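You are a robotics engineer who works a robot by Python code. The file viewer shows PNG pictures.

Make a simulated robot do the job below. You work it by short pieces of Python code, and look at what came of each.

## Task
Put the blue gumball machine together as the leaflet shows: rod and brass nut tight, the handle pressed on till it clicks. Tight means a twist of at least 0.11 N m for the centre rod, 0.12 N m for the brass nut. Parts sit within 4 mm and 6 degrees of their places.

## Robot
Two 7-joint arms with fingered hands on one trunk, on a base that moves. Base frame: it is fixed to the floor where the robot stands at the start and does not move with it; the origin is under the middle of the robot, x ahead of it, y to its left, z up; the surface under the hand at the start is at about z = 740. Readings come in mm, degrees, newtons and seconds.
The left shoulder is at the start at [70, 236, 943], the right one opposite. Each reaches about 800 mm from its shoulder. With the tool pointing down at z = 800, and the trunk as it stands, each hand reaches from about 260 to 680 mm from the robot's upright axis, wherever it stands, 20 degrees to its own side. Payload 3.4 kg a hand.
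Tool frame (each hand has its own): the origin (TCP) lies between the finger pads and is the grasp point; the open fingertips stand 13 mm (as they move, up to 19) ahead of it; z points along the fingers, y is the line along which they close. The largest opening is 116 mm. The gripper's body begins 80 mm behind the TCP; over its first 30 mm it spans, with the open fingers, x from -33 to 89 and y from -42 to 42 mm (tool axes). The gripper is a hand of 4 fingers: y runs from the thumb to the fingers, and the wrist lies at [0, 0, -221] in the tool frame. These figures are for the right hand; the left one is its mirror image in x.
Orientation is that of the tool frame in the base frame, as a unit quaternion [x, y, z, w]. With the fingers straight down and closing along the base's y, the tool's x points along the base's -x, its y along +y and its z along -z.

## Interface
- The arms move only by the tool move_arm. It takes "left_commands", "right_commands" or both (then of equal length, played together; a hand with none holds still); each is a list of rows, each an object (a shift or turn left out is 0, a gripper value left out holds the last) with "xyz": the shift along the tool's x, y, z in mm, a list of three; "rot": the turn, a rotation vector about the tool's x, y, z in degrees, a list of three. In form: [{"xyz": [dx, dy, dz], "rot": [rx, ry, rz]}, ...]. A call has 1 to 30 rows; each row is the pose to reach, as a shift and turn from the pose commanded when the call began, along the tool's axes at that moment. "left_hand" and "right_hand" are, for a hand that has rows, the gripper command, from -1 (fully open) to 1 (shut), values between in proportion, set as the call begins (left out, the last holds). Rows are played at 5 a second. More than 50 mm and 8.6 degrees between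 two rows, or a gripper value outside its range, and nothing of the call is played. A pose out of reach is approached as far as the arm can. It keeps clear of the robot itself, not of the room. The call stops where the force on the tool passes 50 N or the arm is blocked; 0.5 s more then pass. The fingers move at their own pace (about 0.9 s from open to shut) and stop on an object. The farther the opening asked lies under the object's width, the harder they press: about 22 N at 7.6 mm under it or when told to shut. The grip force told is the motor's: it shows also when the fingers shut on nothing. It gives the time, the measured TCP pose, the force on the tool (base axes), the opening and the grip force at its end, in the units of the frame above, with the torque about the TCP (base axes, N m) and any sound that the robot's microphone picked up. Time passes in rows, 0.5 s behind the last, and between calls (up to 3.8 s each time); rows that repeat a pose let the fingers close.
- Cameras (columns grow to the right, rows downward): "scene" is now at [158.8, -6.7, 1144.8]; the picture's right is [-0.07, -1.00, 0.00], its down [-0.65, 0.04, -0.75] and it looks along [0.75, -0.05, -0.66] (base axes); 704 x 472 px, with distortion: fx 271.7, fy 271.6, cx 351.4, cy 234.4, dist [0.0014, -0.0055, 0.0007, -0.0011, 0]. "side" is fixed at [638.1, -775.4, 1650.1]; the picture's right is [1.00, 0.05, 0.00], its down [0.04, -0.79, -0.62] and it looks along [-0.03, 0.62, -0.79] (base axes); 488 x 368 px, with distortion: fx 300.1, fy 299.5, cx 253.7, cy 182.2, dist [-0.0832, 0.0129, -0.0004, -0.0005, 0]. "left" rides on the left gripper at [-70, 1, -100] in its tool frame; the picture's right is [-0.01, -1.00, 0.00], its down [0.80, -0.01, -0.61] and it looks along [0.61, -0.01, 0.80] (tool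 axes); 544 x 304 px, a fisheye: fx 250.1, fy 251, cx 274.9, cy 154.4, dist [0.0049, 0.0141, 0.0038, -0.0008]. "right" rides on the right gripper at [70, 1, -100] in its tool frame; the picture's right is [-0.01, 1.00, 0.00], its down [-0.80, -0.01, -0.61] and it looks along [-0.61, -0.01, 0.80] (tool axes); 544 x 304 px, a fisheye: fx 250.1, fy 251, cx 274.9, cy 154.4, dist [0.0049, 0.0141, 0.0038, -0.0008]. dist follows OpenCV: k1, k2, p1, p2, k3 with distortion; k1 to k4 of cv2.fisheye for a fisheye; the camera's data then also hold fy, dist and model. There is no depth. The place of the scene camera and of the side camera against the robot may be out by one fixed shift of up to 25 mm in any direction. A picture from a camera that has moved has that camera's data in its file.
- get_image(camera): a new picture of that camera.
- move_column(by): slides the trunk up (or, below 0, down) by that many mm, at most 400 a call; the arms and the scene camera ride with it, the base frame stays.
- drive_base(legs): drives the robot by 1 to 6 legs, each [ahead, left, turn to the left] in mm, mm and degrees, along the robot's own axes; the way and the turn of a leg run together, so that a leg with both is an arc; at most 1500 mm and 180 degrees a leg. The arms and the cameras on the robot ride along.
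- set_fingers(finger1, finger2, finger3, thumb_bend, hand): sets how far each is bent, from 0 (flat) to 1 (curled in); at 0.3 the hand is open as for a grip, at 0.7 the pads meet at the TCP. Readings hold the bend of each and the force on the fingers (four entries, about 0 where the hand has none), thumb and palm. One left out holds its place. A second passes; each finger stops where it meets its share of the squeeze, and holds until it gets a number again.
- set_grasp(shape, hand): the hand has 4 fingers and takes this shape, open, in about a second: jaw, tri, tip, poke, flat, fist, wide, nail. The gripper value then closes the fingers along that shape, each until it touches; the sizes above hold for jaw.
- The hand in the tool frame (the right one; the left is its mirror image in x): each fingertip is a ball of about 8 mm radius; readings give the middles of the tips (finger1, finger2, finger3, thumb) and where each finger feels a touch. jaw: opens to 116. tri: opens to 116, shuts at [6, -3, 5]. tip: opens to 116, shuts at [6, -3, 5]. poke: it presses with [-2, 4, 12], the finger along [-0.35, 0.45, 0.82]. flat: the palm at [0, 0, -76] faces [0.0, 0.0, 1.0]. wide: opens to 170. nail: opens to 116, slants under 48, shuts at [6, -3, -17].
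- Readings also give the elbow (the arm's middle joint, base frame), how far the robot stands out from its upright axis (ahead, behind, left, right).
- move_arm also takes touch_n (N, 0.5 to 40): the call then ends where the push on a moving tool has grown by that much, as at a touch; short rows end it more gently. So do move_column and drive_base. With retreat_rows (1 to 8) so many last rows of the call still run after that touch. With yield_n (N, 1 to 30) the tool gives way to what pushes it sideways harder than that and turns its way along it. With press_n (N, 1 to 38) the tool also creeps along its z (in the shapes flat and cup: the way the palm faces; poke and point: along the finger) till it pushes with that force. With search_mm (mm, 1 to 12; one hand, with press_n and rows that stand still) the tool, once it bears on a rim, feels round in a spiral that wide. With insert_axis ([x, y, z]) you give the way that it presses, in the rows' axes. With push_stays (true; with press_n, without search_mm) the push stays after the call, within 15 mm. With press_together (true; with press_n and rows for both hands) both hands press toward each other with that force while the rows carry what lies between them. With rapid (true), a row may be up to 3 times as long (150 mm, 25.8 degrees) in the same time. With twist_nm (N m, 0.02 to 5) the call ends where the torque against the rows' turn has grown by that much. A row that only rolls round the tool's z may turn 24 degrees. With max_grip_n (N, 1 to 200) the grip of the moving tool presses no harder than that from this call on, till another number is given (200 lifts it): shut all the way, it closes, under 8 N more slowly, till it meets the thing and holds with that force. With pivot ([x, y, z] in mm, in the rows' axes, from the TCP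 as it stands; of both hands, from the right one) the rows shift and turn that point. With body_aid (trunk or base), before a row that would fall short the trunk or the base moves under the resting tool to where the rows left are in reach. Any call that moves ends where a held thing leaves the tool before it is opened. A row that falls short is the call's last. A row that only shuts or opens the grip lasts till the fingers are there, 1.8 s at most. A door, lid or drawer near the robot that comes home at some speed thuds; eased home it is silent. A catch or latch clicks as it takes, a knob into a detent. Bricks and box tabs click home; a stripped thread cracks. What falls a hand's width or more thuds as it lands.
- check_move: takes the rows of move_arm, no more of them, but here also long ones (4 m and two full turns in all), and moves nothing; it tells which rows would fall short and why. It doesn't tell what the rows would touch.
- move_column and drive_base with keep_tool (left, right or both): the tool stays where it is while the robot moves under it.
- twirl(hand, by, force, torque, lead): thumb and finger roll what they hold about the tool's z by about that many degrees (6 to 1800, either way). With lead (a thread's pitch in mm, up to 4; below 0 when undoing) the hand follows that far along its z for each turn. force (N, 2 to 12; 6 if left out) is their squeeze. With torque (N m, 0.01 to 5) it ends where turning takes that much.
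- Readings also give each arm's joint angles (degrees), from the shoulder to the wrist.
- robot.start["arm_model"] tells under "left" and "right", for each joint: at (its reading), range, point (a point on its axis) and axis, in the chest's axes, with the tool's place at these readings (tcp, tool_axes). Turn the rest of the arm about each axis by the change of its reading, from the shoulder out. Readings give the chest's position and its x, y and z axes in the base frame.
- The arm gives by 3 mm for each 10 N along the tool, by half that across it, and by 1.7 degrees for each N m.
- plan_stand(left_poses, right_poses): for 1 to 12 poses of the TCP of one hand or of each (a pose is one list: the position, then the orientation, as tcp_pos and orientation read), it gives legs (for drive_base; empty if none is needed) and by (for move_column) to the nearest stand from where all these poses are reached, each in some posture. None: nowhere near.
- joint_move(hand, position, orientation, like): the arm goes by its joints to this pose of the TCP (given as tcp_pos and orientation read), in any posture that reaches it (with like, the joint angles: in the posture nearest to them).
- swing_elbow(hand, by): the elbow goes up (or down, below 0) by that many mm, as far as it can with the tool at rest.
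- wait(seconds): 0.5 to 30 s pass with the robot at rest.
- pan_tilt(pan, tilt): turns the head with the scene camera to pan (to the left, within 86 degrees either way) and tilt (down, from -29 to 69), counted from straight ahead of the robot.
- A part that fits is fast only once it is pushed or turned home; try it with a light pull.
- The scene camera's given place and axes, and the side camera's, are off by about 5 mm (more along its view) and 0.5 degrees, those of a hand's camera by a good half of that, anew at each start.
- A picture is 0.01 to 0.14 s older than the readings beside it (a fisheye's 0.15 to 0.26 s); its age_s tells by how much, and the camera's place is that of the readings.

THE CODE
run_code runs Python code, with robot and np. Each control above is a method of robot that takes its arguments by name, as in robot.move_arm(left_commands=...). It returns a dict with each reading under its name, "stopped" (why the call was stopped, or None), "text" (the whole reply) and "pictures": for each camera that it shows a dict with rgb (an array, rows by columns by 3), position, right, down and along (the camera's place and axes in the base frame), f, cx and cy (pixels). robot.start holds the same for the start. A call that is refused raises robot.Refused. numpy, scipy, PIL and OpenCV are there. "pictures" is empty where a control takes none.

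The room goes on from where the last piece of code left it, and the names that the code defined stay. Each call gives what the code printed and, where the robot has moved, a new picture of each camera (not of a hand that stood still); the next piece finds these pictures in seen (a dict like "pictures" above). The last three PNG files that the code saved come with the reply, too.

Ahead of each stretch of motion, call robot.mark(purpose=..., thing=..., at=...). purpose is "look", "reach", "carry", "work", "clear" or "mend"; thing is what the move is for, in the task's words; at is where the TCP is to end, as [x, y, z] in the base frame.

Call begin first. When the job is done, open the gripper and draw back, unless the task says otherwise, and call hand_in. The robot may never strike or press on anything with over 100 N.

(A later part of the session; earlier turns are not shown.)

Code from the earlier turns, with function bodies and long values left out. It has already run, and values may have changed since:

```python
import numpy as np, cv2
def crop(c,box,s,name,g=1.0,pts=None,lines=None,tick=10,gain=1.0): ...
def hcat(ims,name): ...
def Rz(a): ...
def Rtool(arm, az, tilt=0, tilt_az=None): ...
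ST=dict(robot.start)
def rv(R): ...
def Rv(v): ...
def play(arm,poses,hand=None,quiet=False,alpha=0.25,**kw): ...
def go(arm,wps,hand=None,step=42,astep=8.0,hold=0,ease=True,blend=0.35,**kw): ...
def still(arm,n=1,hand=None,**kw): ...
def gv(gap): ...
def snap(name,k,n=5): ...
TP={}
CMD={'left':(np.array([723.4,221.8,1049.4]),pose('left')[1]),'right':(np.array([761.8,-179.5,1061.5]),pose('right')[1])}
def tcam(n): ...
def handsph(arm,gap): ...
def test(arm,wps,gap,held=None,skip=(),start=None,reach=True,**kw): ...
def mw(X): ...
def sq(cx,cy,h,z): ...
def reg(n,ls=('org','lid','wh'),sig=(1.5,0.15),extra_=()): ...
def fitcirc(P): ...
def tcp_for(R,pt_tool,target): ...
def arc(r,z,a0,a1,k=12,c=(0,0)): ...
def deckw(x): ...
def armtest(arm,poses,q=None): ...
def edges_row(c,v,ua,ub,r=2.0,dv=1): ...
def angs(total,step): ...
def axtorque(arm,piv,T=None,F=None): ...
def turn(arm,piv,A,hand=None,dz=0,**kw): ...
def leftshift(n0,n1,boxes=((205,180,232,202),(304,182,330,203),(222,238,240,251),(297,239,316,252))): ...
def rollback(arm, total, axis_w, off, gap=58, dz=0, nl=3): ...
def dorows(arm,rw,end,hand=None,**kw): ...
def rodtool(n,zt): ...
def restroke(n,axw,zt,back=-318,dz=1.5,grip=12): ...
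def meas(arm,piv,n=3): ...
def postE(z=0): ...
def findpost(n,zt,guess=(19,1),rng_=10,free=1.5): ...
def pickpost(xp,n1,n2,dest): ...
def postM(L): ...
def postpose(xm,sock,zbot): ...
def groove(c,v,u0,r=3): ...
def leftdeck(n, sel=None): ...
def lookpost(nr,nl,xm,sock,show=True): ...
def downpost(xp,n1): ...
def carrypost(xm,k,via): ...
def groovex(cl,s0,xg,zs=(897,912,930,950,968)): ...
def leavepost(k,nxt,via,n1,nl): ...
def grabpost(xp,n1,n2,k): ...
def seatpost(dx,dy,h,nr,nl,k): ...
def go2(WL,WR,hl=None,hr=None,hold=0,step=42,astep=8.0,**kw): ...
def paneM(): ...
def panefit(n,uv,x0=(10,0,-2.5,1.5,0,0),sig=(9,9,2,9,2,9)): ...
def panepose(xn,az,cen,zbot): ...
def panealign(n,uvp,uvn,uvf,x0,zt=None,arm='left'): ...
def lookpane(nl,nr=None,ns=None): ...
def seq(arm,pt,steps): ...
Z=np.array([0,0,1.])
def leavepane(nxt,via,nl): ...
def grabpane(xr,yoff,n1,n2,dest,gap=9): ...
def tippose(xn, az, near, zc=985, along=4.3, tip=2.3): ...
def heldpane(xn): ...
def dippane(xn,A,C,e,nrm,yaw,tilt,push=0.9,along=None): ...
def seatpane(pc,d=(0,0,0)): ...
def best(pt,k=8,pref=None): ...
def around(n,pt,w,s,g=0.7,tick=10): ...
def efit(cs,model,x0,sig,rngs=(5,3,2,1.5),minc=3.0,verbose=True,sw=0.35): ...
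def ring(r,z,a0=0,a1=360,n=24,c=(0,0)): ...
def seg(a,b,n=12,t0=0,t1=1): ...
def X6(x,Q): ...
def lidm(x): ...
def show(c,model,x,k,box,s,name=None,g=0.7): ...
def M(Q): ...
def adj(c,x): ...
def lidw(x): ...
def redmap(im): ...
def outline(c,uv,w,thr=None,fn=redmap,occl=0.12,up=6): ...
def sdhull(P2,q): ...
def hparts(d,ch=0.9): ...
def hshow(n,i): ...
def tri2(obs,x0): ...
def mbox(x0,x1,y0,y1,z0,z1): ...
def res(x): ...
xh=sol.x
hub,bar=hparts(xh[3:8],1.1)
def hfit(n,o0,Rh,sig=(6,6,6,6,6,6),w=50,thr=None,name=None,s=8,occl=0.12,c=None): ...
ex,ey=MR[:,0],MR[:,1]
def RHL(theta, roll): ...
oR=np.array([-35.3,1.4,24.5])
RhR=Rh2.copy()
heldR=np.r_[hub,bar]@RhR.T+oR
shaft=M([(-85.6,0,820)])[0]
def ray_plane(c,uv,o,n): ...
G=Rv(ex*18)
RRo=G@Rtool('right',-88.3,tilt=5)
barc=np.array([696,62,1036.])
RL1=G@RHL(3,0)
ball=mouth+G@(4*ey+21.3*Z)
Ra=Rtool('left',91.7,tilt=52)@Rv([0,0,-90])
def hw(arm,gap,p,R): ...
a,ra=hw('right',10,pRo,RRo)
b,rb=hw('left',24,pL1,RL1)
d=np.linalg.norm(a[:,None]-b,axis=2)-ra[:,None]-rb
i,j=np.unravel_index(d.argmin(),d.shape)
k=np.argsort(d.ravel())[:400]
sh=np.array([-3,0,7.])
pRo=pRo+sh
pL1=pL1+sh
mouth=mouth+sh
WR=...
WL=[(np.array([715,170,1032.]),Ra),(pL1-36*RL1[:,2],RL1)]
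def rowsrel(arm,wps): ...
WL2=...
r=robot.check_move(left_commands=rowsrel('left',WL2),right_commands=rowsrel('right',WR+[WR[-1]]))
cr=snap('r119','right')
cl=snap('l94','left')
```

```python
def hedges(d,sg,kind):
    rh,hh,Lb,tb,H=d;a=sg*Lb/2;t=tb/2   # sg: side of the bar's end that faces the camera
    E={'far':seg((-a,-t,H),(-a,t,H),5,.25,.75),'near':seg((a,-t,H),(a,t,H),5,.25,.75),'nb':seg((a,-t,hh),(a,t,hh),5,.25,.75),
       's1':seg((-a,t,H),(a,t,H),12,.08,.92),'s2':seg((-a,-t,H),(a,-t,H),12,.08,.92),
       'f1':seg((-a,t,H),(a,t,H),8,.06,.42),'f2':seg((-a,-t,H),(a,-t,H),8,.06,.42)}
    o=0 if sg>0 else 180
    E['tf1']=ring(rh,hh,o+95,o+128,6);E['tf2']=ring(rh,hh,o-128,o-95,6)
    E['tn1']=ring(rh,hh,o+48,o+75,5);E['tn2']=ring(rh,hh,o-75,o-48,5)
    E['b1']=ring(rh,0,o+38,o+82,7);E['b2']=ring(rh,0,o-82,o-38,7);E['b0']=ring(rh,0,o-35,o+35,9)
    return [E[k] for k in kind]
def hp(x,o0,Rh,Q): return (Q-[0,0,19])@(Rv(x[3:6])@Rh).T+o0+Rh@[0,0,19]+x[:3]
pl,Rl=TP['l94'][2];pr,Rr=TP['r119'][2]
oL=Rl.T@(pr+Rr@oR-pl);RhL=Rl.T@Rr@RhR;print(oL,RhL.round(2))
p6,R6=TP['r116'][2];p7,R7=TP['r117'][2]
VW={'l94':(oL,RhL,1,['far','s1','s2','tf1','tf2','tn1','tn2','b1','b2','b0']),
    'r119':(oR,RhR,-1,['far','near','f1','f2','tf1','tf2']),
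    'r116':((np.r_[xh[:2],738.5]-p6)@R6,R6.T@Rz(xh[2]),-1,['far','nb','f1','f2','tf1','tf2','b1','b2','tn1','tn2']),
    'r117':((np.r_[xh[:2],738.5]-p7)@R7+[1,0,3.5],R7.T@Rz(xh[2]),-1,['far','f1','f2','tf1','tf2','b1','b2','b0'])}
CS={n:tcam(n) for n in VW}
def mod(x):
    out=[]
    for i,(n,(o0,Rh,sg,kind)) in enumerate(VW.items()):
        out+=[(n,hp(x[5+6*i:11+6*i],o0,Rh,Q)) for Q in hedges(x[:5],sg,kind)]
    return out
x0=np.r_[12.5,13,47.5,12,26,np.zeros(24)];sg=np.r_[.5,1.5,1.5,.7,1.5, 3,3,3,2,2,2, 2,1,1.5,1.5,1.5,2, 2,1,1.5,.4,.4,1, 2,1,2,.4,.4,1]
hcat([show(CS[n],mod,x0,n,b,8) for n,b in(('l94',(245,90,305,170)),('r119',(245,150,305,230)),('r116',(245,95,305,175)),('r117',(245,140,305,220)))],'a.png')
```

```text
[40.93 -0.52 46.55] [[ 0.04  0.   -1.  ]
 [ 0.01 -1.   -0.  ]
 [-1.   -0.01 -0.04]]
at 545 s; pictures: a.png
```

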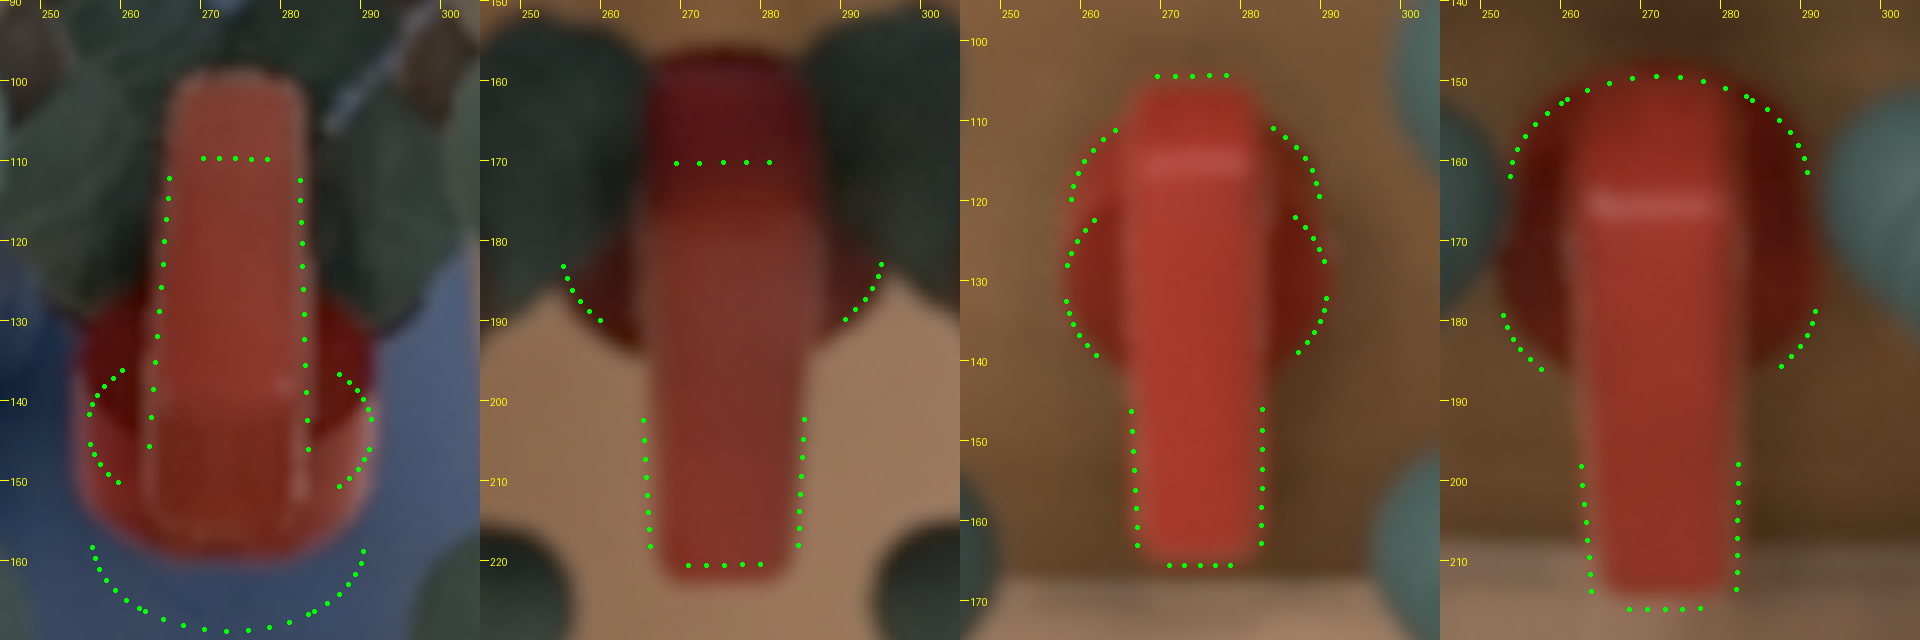

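```python
RHO=1.8
def rsil(Q,out,campos):
    t=Q[-1]-Q[0];t/=np.linalg.norm(t);n=np.cross(t,Q-campos);n/=np.linalg.norm(n,axis=1)[:,None];return Q+RHO*n*np.sign(n@out)[:,None]
def hedges(d,sg,kind,cp):
    rh,hh,Lb,tb,H=d;a=sg*(Lb/2-RHO);t=tb/2-RHO;T_=H-RHO;B_=hh+RHO;A_=np.array
    o=0 if sg>0 else 180
    F={'far':lambda:rsil(seg((-a,-t,T_),(-a,t,T_),5,.15,.85),A_([-sg,0,1]),cp),
       'near':lambda:seg((a,-t,T_),(a,t,T_),5,.15,.85)+RHO*.707*A_([sg,0,1]),
       'nb':lambda:rsil(seg((a,-t,B_),(a,t,B_),5,.15,.85),A_([sg,0,-1]),cp),
       'f1':lambda:rsil(seg((-a,t,T_),(a,t,T_),8,.03,.42),A_([0,1,0]),cp),'f2':lambda:rsil(seg((-a,-t,T_),(a,-t,T_),8,.03,.42),A_([0,-1,0]),cp),
       'tf1':lambda:ring(rh,hh,o+95,o+128,6),'tf2':lambda:ring(rh,hh,o-128,o-95,6),
       'tn1':lambda:ring(rh,hh,o+48,o+75,5),'tn2':lambda:ring(rh,hh,o-75,o-48,5),
       'b1':lambda:ring(rh,0,o+38,o+82,7),'b2':lambda:ring(rh,0,o-82,o-38,7),'b0':lambda:ring(rh,0,o-35,o+35,9)}
    return [F[k]() for k in kind]
def hmodel(n,d,o,Rh,sg,kind):
    cp=Rh.T@(np.array(CS[n]['position'])-o);return [(n,Q@Rh.T+o) for Q in hedges(d,sg,kind,cp)]
def hpose(x,o0,Rh): Rn=Rv(x[3:6])@Rh;return o0+(Rh-Rn)@[0,0,19]+x[:3],Rn
def ballarc(c,ctr,a0,a1,r=8,n=8):
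    w=ctr-np.array(c['position']);w/=np.linalg.norm(w);u=np.array(c['right'])-w*(np.array(c['right'])@w);u/=np.linalg.norm(u);v=np.cross(w,u)
    a=np.radians(np.linspace(a0,a1,n));return ctr+r*(np.cos(a)[:,None]*u+np.sin(a)[:,None]*v)
oLR=Rr.T@(pl-pr);RLR=Rr.T@Rl     # left tool in the right tool
def mod(x):
    d=x[:5];o,Rh=hpose(x[5:11],oR+[-1,0,-1],RhR);out=hmodel('r119',d,o,Rh,-1,['far','near','nb','f1','f2','tf1','tf2'])
    ol=oLR+x[11:14];Rl_=Rv(x[14:17])@RLR
    out+=hmodel('l94',d,Rl_.T@(o-ol),Rl_.T@Rh,1,['far','f1','f2','tf1','tf2','tn1','tn2','b1','b2','b0'])
    out+=[('r119',ballarc(CS['r119'],ol+Rl_@[19.3,20.6,4.7],-75,30)),('r119',ballarc(CS['r119'],ol+Rl_@[19.3,-20.6,4.7],150,255))]
    for i,n in enumerate(('r116','r117')):
        o0,Rh0,sg,kind=VW[n];out+=hmodel(n,d,*hpose(x[17+6*i:23+6*i],o0,Rh0),sg,kind)
    return out
x0=np.r_[12.7,13,48,12,26.5,np.zeros(24)];x0[11:14]=[2,0,4]
print(RLR.round(2),oLR)
sg=np.r_[.5,1.5,1.5,.7,1.5, 2,1,2,1.5,1.5,2, 3,3,3,.4,.4,.4, 2,1,1.5,.4,.4,1, 2,1,2,.4,.4,1]
BX=(('l94',(245,90,305,170)),('r119',(235,150,315,240)),('r116',(245,95,305,175)),('r117',(245,140,305,220)))
hcat([show(CS[n],mod,x0,n,b,7.5) for n,b in BX],'a.png')
```

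```text
[[ 0.04 -0.    1.  ]
 [ 0.   -1.   -0.  ]
 [ 1.    0.   -0.04]] [-83.29   0.74 -14.74]
at 545 s; pictures: a.png
```

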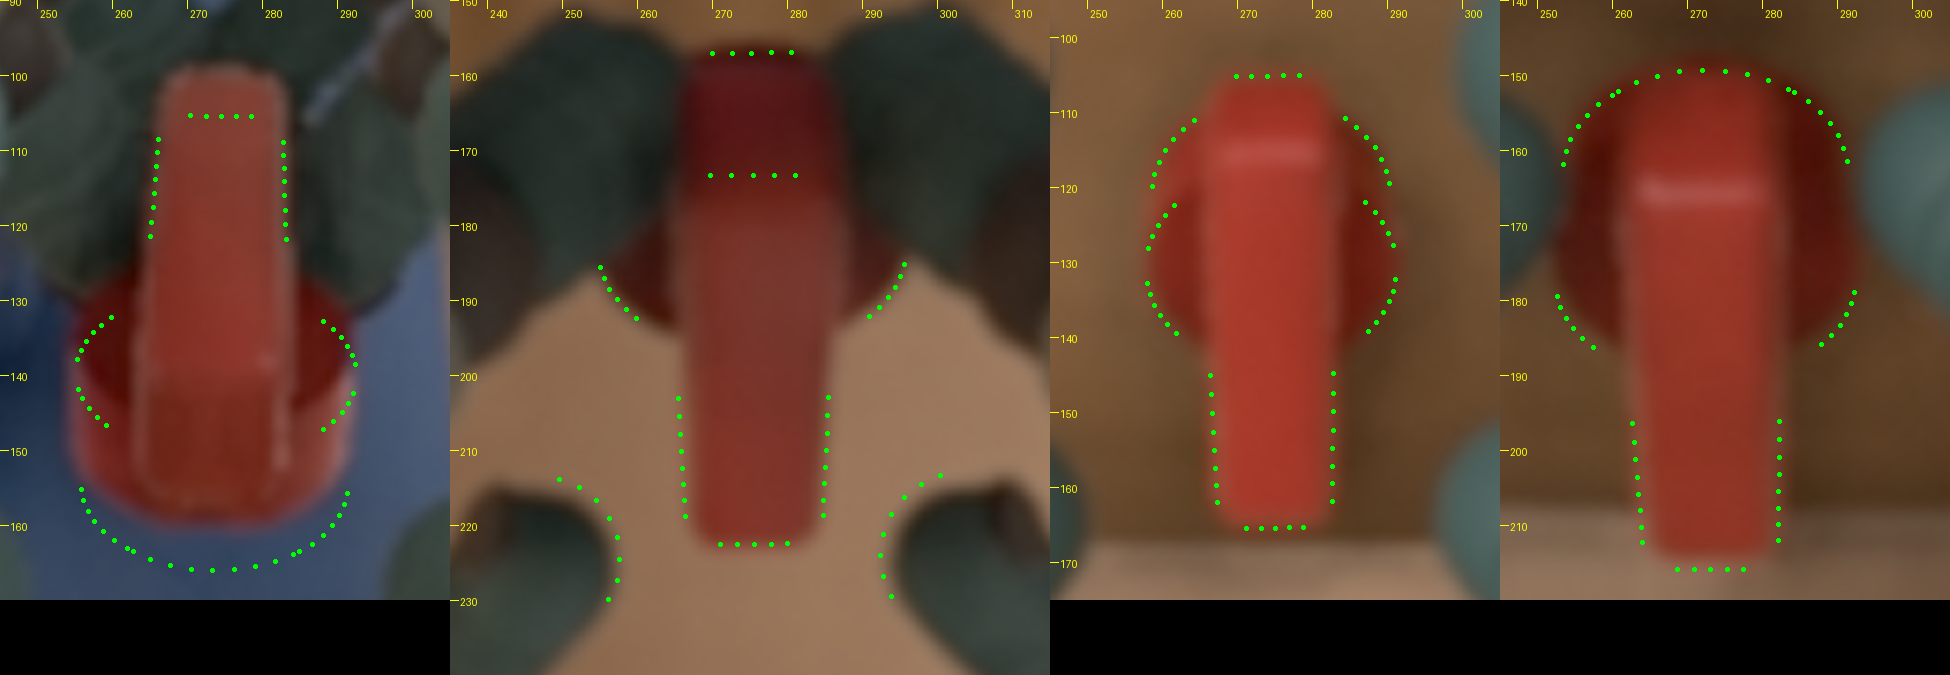

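```python
x0[11:14]=[-2.3,0,5];x0[23:26]=[.6,0,.6]
xj=efit(CS,mod,x0,sg,rngs=(3,2,1.5,1.2),minc=2.0)
hcat([show(CS[n],mod,xj,n,b,7.5) for n,b in BX],'a.png')
o,Rh=hpose(xj[5:11],oR+[-1,0,-1],RhR);ol=oLR+xj[11:14];Rl_=Rv(xj[14:17])@RLR
oL=Rl_.T@(o-ol);RhL=Rl_.T@Rh
print('R ball in handle',Rh.T@(np.array([-19,1.3,4.1])-o),'L ball in handle',RhL.T@(np.array([19.3,0,4.5])-oL));print(oL,RhL.round(3))
```

```text
fit [12.91 12.13 47.43 12.06 26.85  0.55  0.11 -0.38  1.3  -0.48  0.47  0.83  0.22  3.35  0.12 -3.57  0.09 -0.86  0.02  1.65  0.01  0.14  0.67 -0.73  0.07  1.79 -0.07  0.34
 -0.29]
  n [5, 2, 5, 8, 8, 6, 6, 5, 8, 8, 6, 6, 5, 5, 7, 7, 9, 6, 6, 5, 5, 8, 8, 6, 6, 7, 7, 5, 5, 5, 8, 8, 6, 6, 7, 5, 8] mean [0.08, -0.08, 0.25, 0.59, -0.74, -0.13, -0.17, 0.52, -0.01, 0.02, 0.06, 0.07, 0.23, 0.12, -0.31, -0.63, 0.09, -0.44, -0.36, 0.03, -0.02, -0.29, 0.27, 0.16, 0.0, 0.01, 0.0, 0.03, 0.13, 0.14, -0.23, 0.66, -0.03, 0.03, 0.04, -0.25, 0.39] sd [0.08, 0.1, 0.25, 0.09, 0.08, 0.09, 0.15, 0.29, 0.08, 0.12, 0.14, 0.09, 0.25, 0.31, 0.1, 0.29, 0.25, 0.48, 0.56, 0.08, 0.1, 0.15, 0.1, 0.05, 0.07, 0.1, 0.19, 0.11, 0.48, 0.04, 0.31, 0.67, 0.07, 0.12, 0.58, 0.13, 0.52]
  +- [0.09 0.18 0.46 0.11 0.23 0.83 0.1  0.83 0.37 0.55 0.46 1.36 0.3  0.87 0.33 0.83 0.31 0.65 0.07 1.06 0.31 0.4  0.49 0.66 0.09 0.79 0.35 0.56 0.55]
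R ball in handle [-18.23  -0.42  17.75] L ball in handle [41.37  0.15 18.13]
[33.26 -0.02 47.45] [[ 0.1   0.02 -0.99]
 [ 0.01 -1.   -0.02]
 [-0.99 -0.01 -0.1 ]]
at 545 s; pictures: a.png
```

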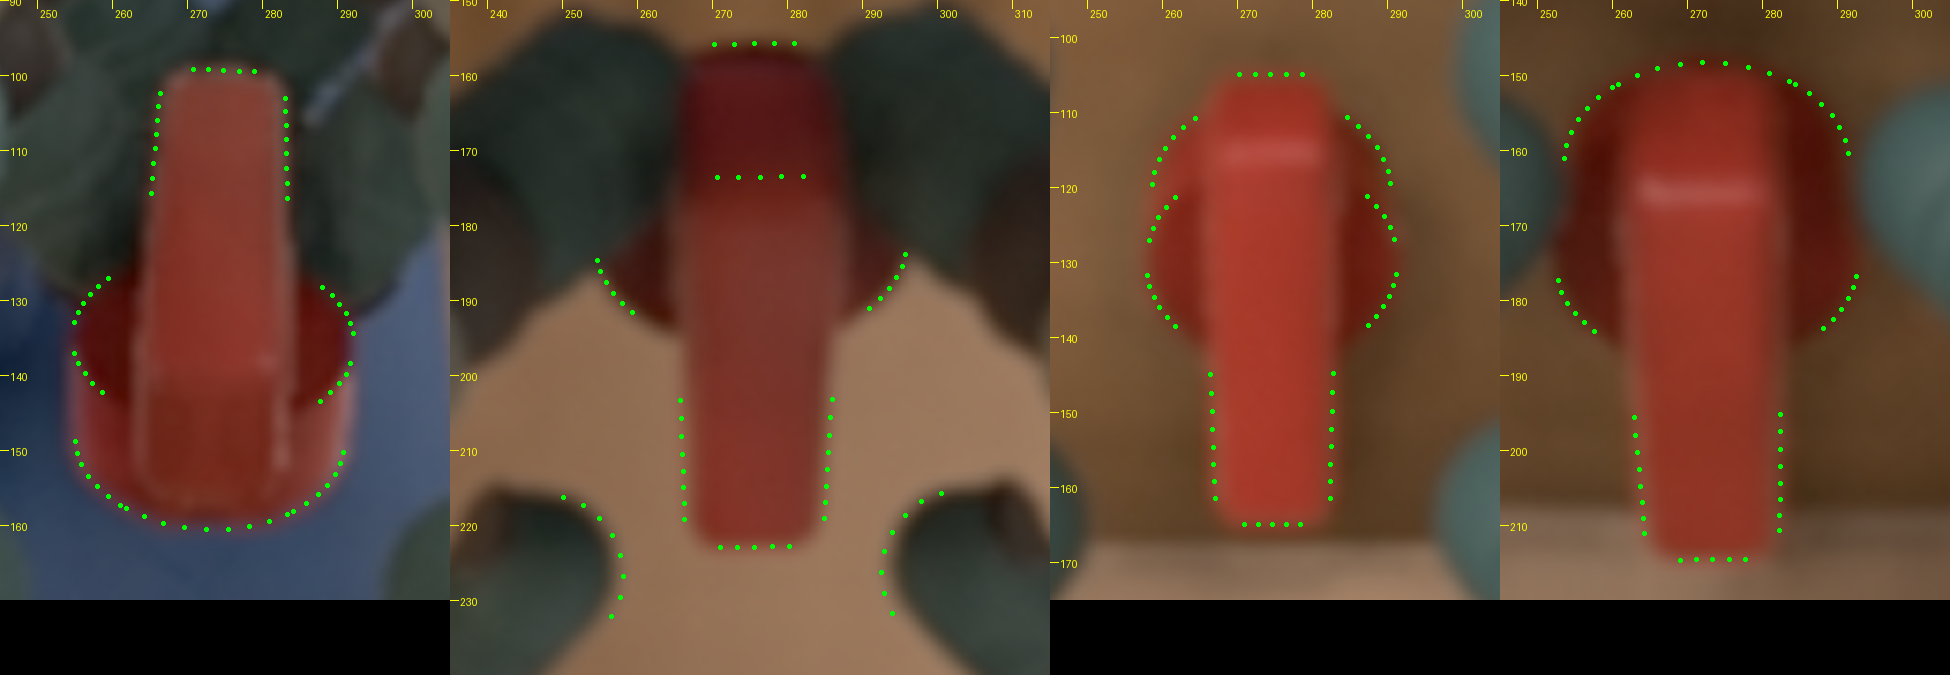

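```python
HD2=xj[:5].copy()
p0,R0=CMD['left'];dl=RhL@np.array([4.0-41.4,-0.15,21.8-18.1]);print(dl)
pn=p0+R0@dl
robot.mark(purpose="reach", thing="red handle", at=[float(v) for v in pn])
r=play('left',[(p0+R0@(dl*f+[-1.5*(1-f),0,0]),R0) for f in(.25,.55,.8,.95,1,1,1)],touch_n=2.5)
cr=snap('r120','right');cl=snap('l95','left')
CS['r120']=tcam('r120');CS['l95']=tcam('l95')
o2=oL-dl
m1=lambda x:hmodel('l95',HD2,*hpose(x,o2,RhL),1,['far','near','nb','f1','f2','tf1','tf2'])
ol2=ol+Rl_@dl
m2=lambda x:[('r120',ballarc(CS['r120'],ol2+Rl_@[19.3,s*20.6,4.7],0,360,n=24)) for s in(1,-1)]
hcat([show(CS['l95'],m1,np.zeros(6),'l95',(212,100,332,230),7),show(CS['r120'],m2,0,'r120',(212,130,332,260),7)],'a.png')
```

```text
[-7.36 -0.46 36.85]
left t 547.1 tcp [ 691.2   59.2 1071.5] err [-1.6 -0.2 -0.3] rot [ 0.   0.  -0.1] F [1.0, -0.5, 0.5] T [-0.03, -0.04, 0.0] gap 24.6 grip 0.0 ff [0.0, 0.0, 0.0, 0.1, 0.1, 0.0]
    j [60, 72, -77, 116, 145, -44, 7] elbow [448, 449, 1212] chest z 1260.4 tips [[-20.3, 19.5, 5.5], [19.4, 20.6, 4.9], [19.2, -20.6, 4.5], [-17.9, -21.7, 5.0]]
  > left_mean force: [-0.24, -0.07, 0.15]
  > right_mean force: [-0.09, 0.0, -0.1]
  > right_touch: [-, [-19.2, 6.3, 4.1], [-18.5, -4.9, 4.3], -]
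  > left joints allow a turn about the tool's z of: [190.0, -170.0]
at 547 s; pictures: scene, left, side, a.png
```

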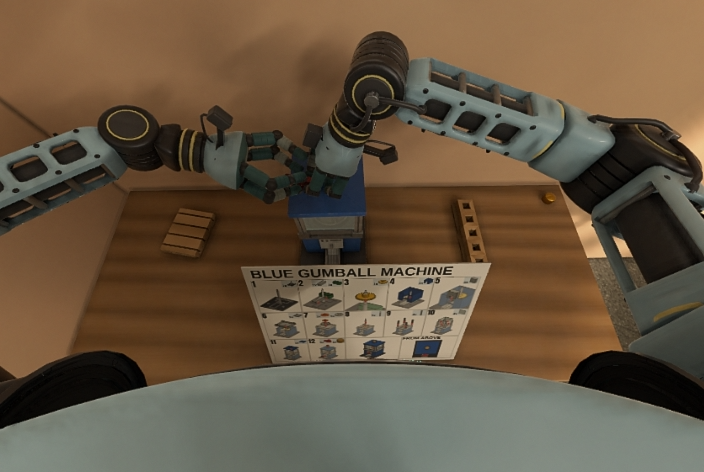

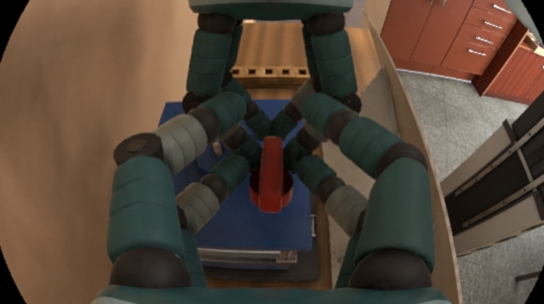

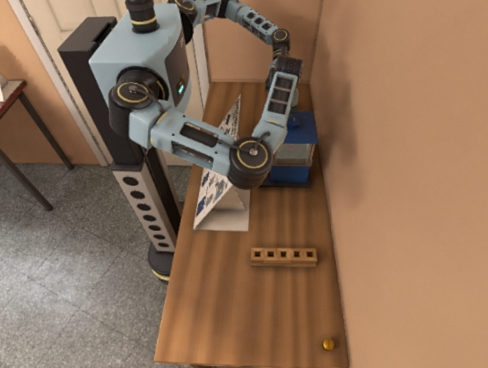

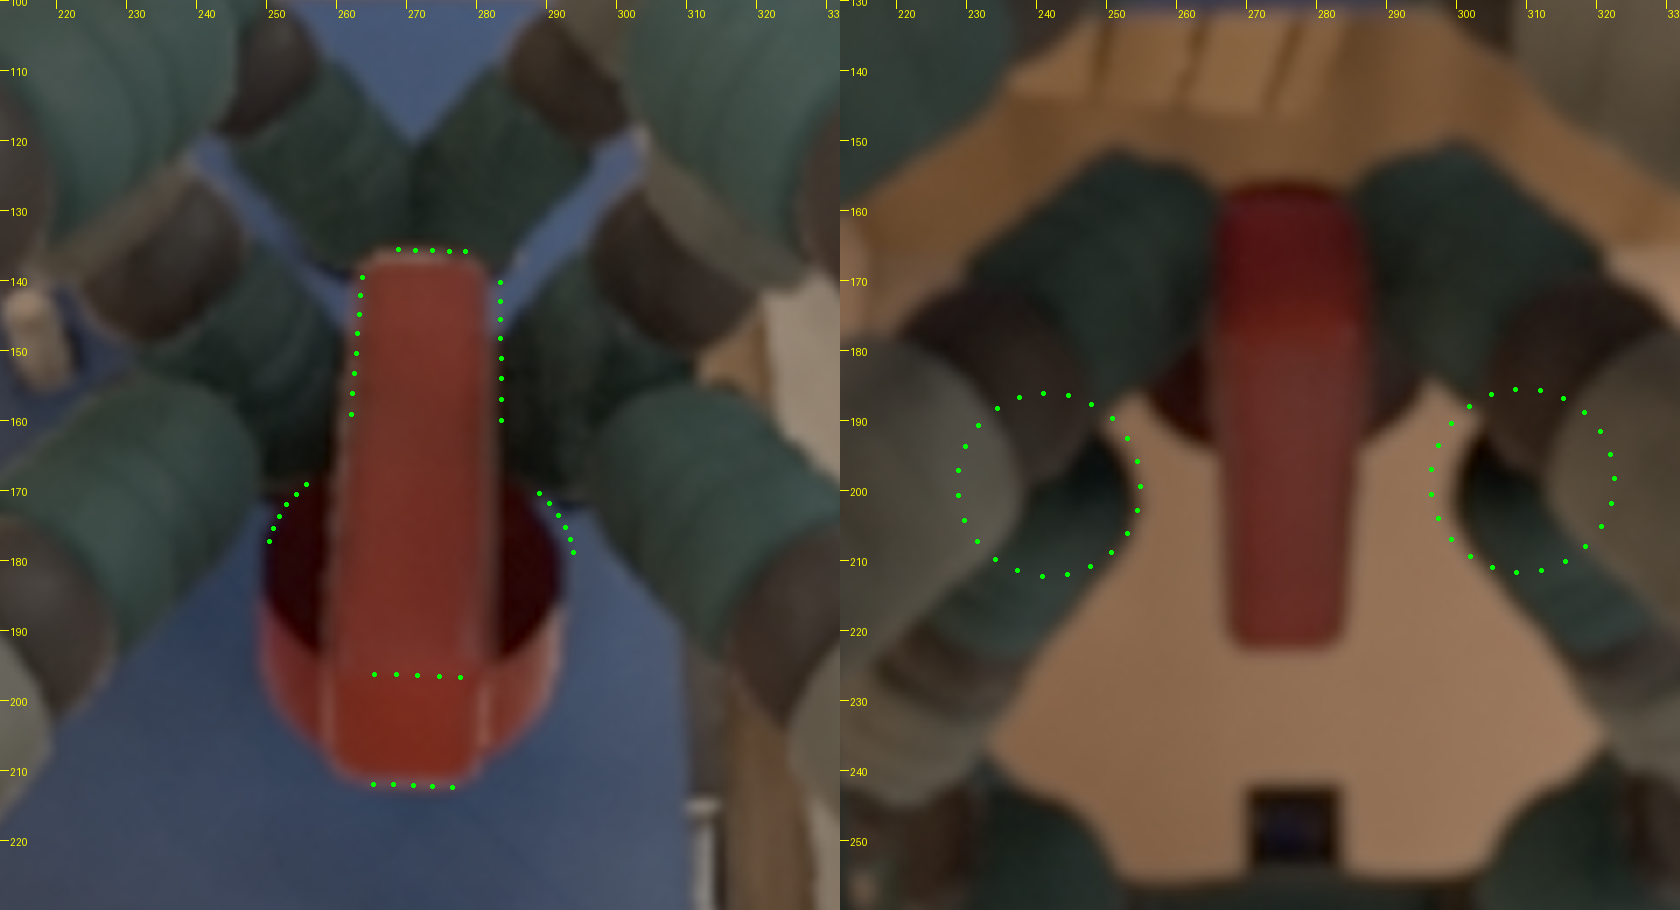

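```python
p0,R0=CMD['left'];pn=p0+R0@[0.4,0.7,0.3]
play('left',[(pn,R0)]*4,hand=1.0,max_grip_n=14)
cr=snap('r121','right');cl=snap('l96','left')
hcat([crop(cl,(212,100,332,230),7,None,g=0.6),crop(cr,(212,130,332,260),7,None,g=0.6)],'a.png')
print(ST['right_finger forces'],ST['right_ft_force'])
```

```text
left t 548.9 tcp [ 693.1   58.5 1071.7] err [ 0.  -0.7  0.4] rot [ 0.   0.  -0.1] F [-0.6, 0.3, -0.3] T [-0.01, 0.01, -0.03] gap 0.0 grip 14.5 ff [0.0, 13.9, 14.1, 0.1, 0.0, 0.0]
    j [60, 72, -77, 116, 145, -44, 7] elbow [449, 452, 1212] chest z 1260.4 tips [[-19.1, 6.4, 4.3], [19.0, 11.4, 5.3], [19.1, -10.7, 4.6], [-18.1, -2.8, 4.4]]
  > left_mean force: [-0.09, -0.24, -0.2]
  > left_touch: [-, [19.0, 5.5, 5.6], [17.3, -6.6, 4.5], -]
  > right_mean force: [0.21, -0.1, -0.15]
  > right_touch: [-, [-18.2, 7.3, 3.9], [-19.3, -5.9, 4.1], -]
  > left joints allow a turn about the tool's z of: [190.0, -170.0]
[0.1, 8.3, 8.5, 0.0, 0.0, 0.1] [-0.6, 0.0, -0.1]
at 549 s; pictures: scene, left, side, a.png
```

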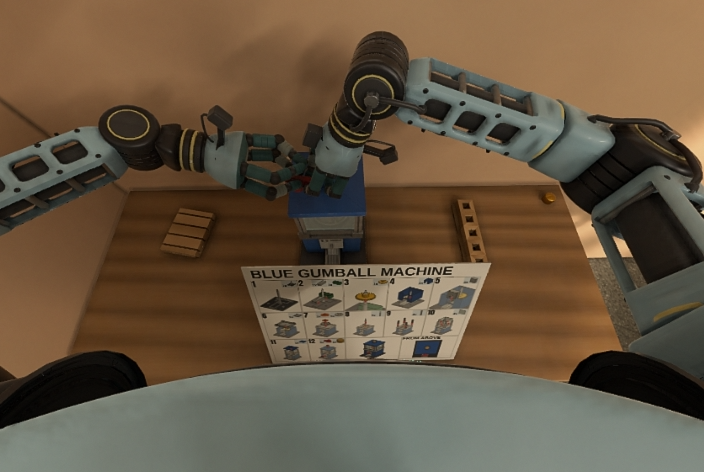

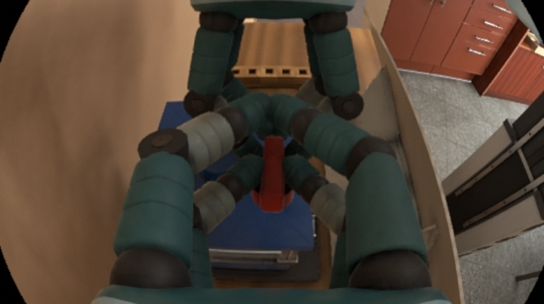

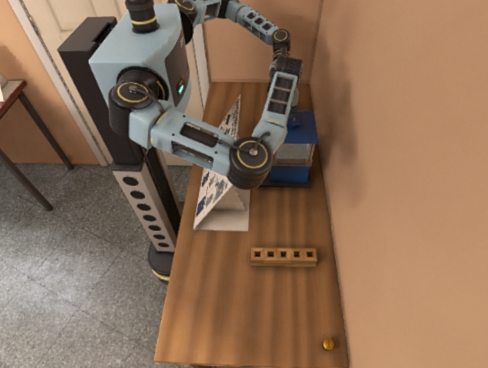

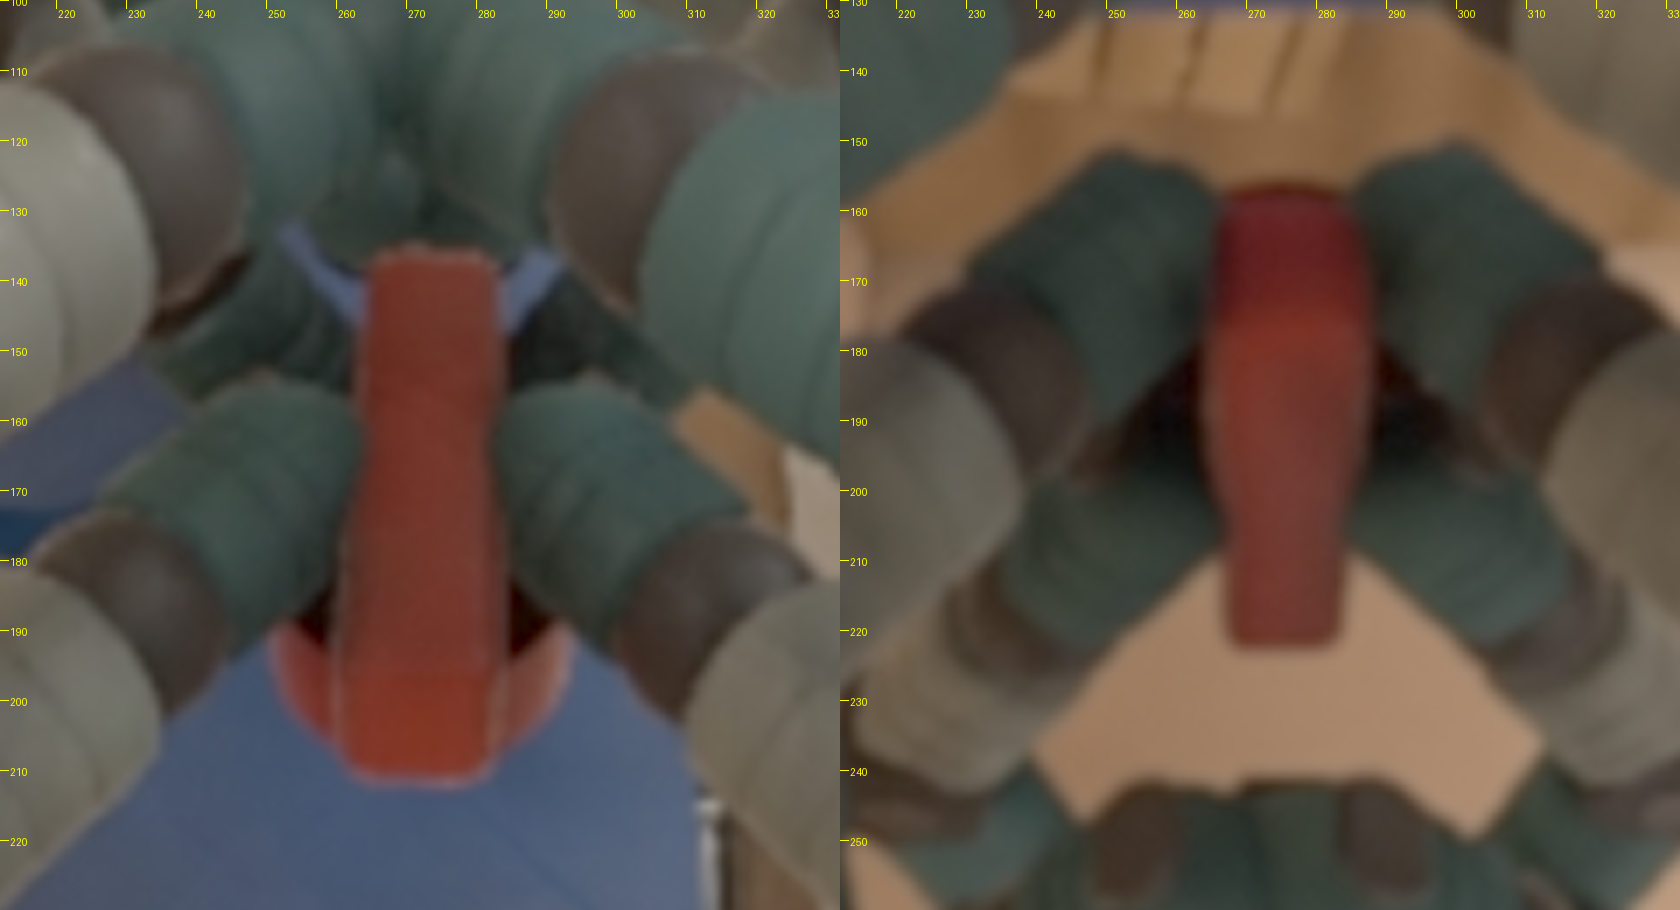

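```python
CS['l96']=tcam('l96')
RhL0=Rv([0,1.5,0])@RhL
m1=lambda x:hmodel('l96',HD2,*hpose(x,o2,RhL),1,['far','nb','f1','f2','b1','b2'])
m1=lambda x:[(k,Q) for (k,Q),s in zip(hmodel('l96',HD2,*hpose(x,o2,RhL),1,['far','nb','b1','b2']),range(9))]
x1=efit({'l96':CS['l96']},m1,np.zeros(6),[1,1,1,2,2,2],rngs=(2.5,1.5,1.2))
oL,RhL2=hpose(x1,o2,RhL);print(oL,RhL2.round(3))
Rdes=np.c_[ey,-Z,-ex]
RL2=Rdes@RhL2.T;print(RL2.round(3))
pre=shaft-9*ex-RL2@oL;fin=shaft+10.5*ex-RL2@oL;print(pre,fin)
heldL=np.r_[hub,bar]@RhL2.T+oL
p0,R0=CMD['left']
WLa=[(p0+[-3,40,12],R0),(np.array([655,150,1040.]),Rv(ex*14)@RHL(4,30)),(np.array([625,165,930.]),Rv(ex*6)@RHL(4,70)),(pre+[6,95,32],RL2),(pre+[3,45,10],RL2),(pre,RL2)]
test('left',WLa,8,held=heldL);print(armtest('left',WLa))
p0,R0=CMD['right'];RRv=Rtool('right',-88.3,tilt=30)
WRa=[(p0+[-2,-30,4],R0),(np.array([668,-115,1030.]),R0),(np.array([652,-125,940.]),RRv),(np.array([648,-108,882.]),RRv)]
test('right',WRa,50);print(armtest('right',WRa))
```

```text
fit [-1.69 -0.21 -1.08 -0.41  2.43 -0.51]
  n [5, 5, 7, 7] mean [-0.07, -0.09, -0.12, -0.11] sd [0.33, 0.12, 0.2, 0.23]
  +- [0.34 0.37 0.31 1.67 0.35 1.35]
[39.    0.08  8.71] [[ 0.06  0.01 -1.  ]
 [ 0.01 -1.   -0.01]
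 [-1.   -0.01 -0.06]]
[[ 1.    0.01  0.09]
 [ 0.09  0.01 -1.  ]
 [-0.01  1.    0.01]]
[604.44  21.13 820.45] [623.93  21.71 820.45]
clearance 35 rows {'leaflet': (4, 34, [-19.0, -38.0, -50.0]), 'housing': (12, 27, 'held'), 'sp1': (25, 27, 'held'), 'mp0': (36, 27, 'held'), 'mp2': (38, 27, 'held'), 'mlid': (37, 15, 'held'), 'mech': (16, 30, 'held'), 'chute': (-1, 34, [19.0, -33.0, -15.0]), 'plate': (16, 34, [19.0, -40.0, -42.0]), 'tray': (13, 27, 'held')}
shoulder-wrist 360 501
every row is in reach
left 
min 5 (76, np.float64(0.0), [375.0, 331.0, 1021.0], [1, 33, -42, 72, 142, -65, -131])
end (76, np.float64(0.0), [375.0, 331.0, 1021.0], [1, 33, -42, 72, 142, -65, -131])
[   0.57   33.04  -41.8    71.8   141.5   -65.49 -130.57]
clearance 19 rows {'leaflet': (35, 13, [-19.0, 57.0, -42.0]), 'spindle': (5, 0, [19.0, -33.0, 5.0]), 'housing': (23, 18, [-19.0, -33.0, 5.0]), 'sp3': (26, 18, [-19.0, -33.0, 5.0]), 'mp0': (38, 18, [-19.0, -33.0, 5.0]), 'mp3': (34, 18, [-19.0, -33.0, 5.0]), 'mlid': (31, 0, [19.0, 33.0, 5.0]), 'boss': (17, 1, [19.0, -33.0, 5.0]), 'tray': (22, 18, [-19.0, -33.0, 5.0])}
shoulder-wrist 324 396
every row is in reach
right 
min 3 (54, np.float64(0.1), [498.0, -474.0, 1139.0], [48, 53, -79, 116, -106, 55, 55])
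end (54, np.float64(0.1), [498.0, -474.0, 1139.0], [48, 53, -79, 116, -106, 55, 55])
[  47.98   52.51  -78.85  115.76 -105.83   54.77   55.43]
at 549 s; pictures: scene, side
```

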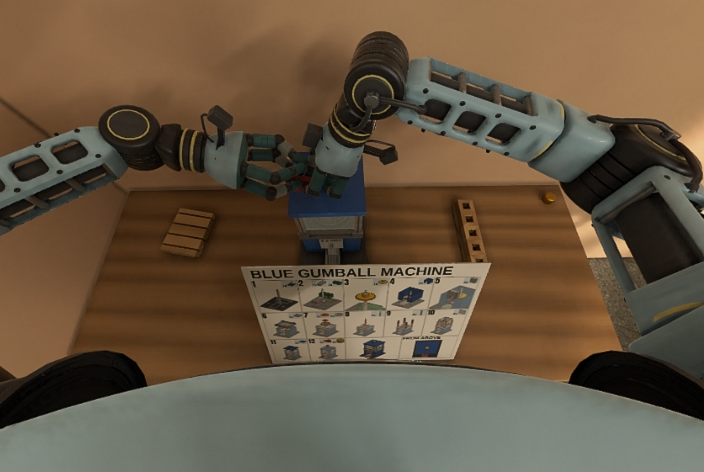

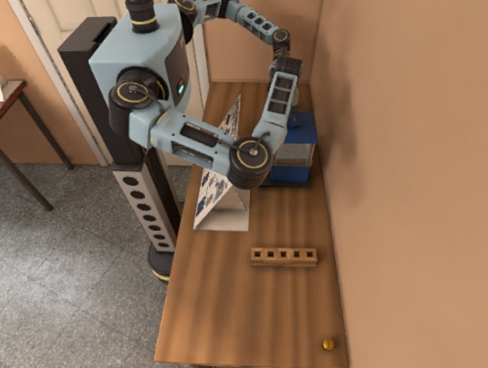

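```python
robot.mark(purpose="clear", thing="red handle", at=[648.0,-108.0,882.0])
still('right',2,hand=gv(24),quiet=True)
print(ST['right_finger forces'],ST['left_finger forces'])
assert max(ST['right_finger forces'])<1 and ST['left_finger forces'][1]>8
p0,R0=CMD['right']
go('right',[(p0+[-2,-42,5],R0)],step=20,ease=False,quiet=True)
pre=shaft-6.5*ex-RL2@oL
p0,R0=CMD['left']
WLa=[(p0+[-3,40,12],R0),(np.array([655,150,1040.]),Rv(ex*14)@RHL(4,30)),(np.array([625,165,930.]),Rv(ex*6)@RHL(4,70)),(pre+[6,95,32],RL2),(pre+[2,32,9],RL2)]
robot.mark(purpose="carry", thing="red handle", at=[float(v) for v in pre])
go2(WLa,WRa[1:],hr=gv(56),hold=3,step=36)
cr=snap('r122','right');cl=snap('l97','left');cs=snap('s25','scene')
hcat([crop(cl,(192,90,352,290),5,None,g=0.6),crop(cr,(212,100,332,220),8.33,None,g=0.6)],'a.png')
crop(cs,(290,220,370,275),14,'b.png',g=0.6)
```

```text
> left_mean force: [-0.3, -0.19, -0.04]
  > left_touch: [-, [19.6, 5.7, 5.3], [18.3, -5.9, 4.6], -]
  > right_mean force: [0.04, -0.03, -0.34]
  > right joints allow a turn about the tool's z of: [110.0, -250.0]
[0.0, 0.0, 0.1, 0.0, 0.1, 0.0] [0.0, 14.1, 14.1, 0.0, 0.0, 0.1]
  > left_touch: [-, [18.0, 5.5, 4.6], [17.6, -6.1, 4.6], -]
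  > right joints allow a turn about the tool's z of: [100.0, -240.0]
left t 555.9 tcp [607.8  54.3 827.7] err [-1.1  1.1 -1.8] rot [ 0.1  0.1 -0.1] F [0.6, 0.2, -0.6] T [0.01, 0.03, -0.03] gap 0.0 grip 14.0 ff [0.1, 13.6, 13.8, 0.0, 0.1, 0.0]
    j [-4, 33, -31, 73, 135, -72, -126] elbow [358, 335, 1019] chest z 1259.6 tips [[-19.1, 6.4, 4.3], [19.0, 11.4, 5.3], [19.1, -10.7, 4.6], [-18.1, -2.8, 4.4]]
right t 555.9 tcp [ 647.2 -107.9  882.4] err [-0.8  0.1  0.4] rot [-0.   0.3  0.2] F [-1.0, 0.1, 0.2] T [-0.01, 0.0, 0.0] gap 55.5 grip 0.2 ff [0.1, 0.0, 0.0, 0.0, 0.0, 0.1]
    j [49, 53, -80, 116, -105, 55, 56] elbow [499, -475, 1141] chest z 1259.6 tips [[19.4, 35.8, 4.5], [-19.2, 36.1, 4.3], [-19.0, -35.6, 4.8], [19.3, -35.9, 5.5]]
  > left_mean force: [0.19, 0.0, -0.48]
  > left_touch: [-, [19.1, 6.3, 5.7], [19.1, -6.0, 4.0], -]
  > right_mean force: [-0.19, 0.26, -0.04]
  > left joints allow a turn about the tool's z of: [50.0, -310.0]
  > right joints allow a turn about the tool's z of: [120.0, -230.0]
at 556 s; pictures: scene, right, left, side, a.png, b.png
```

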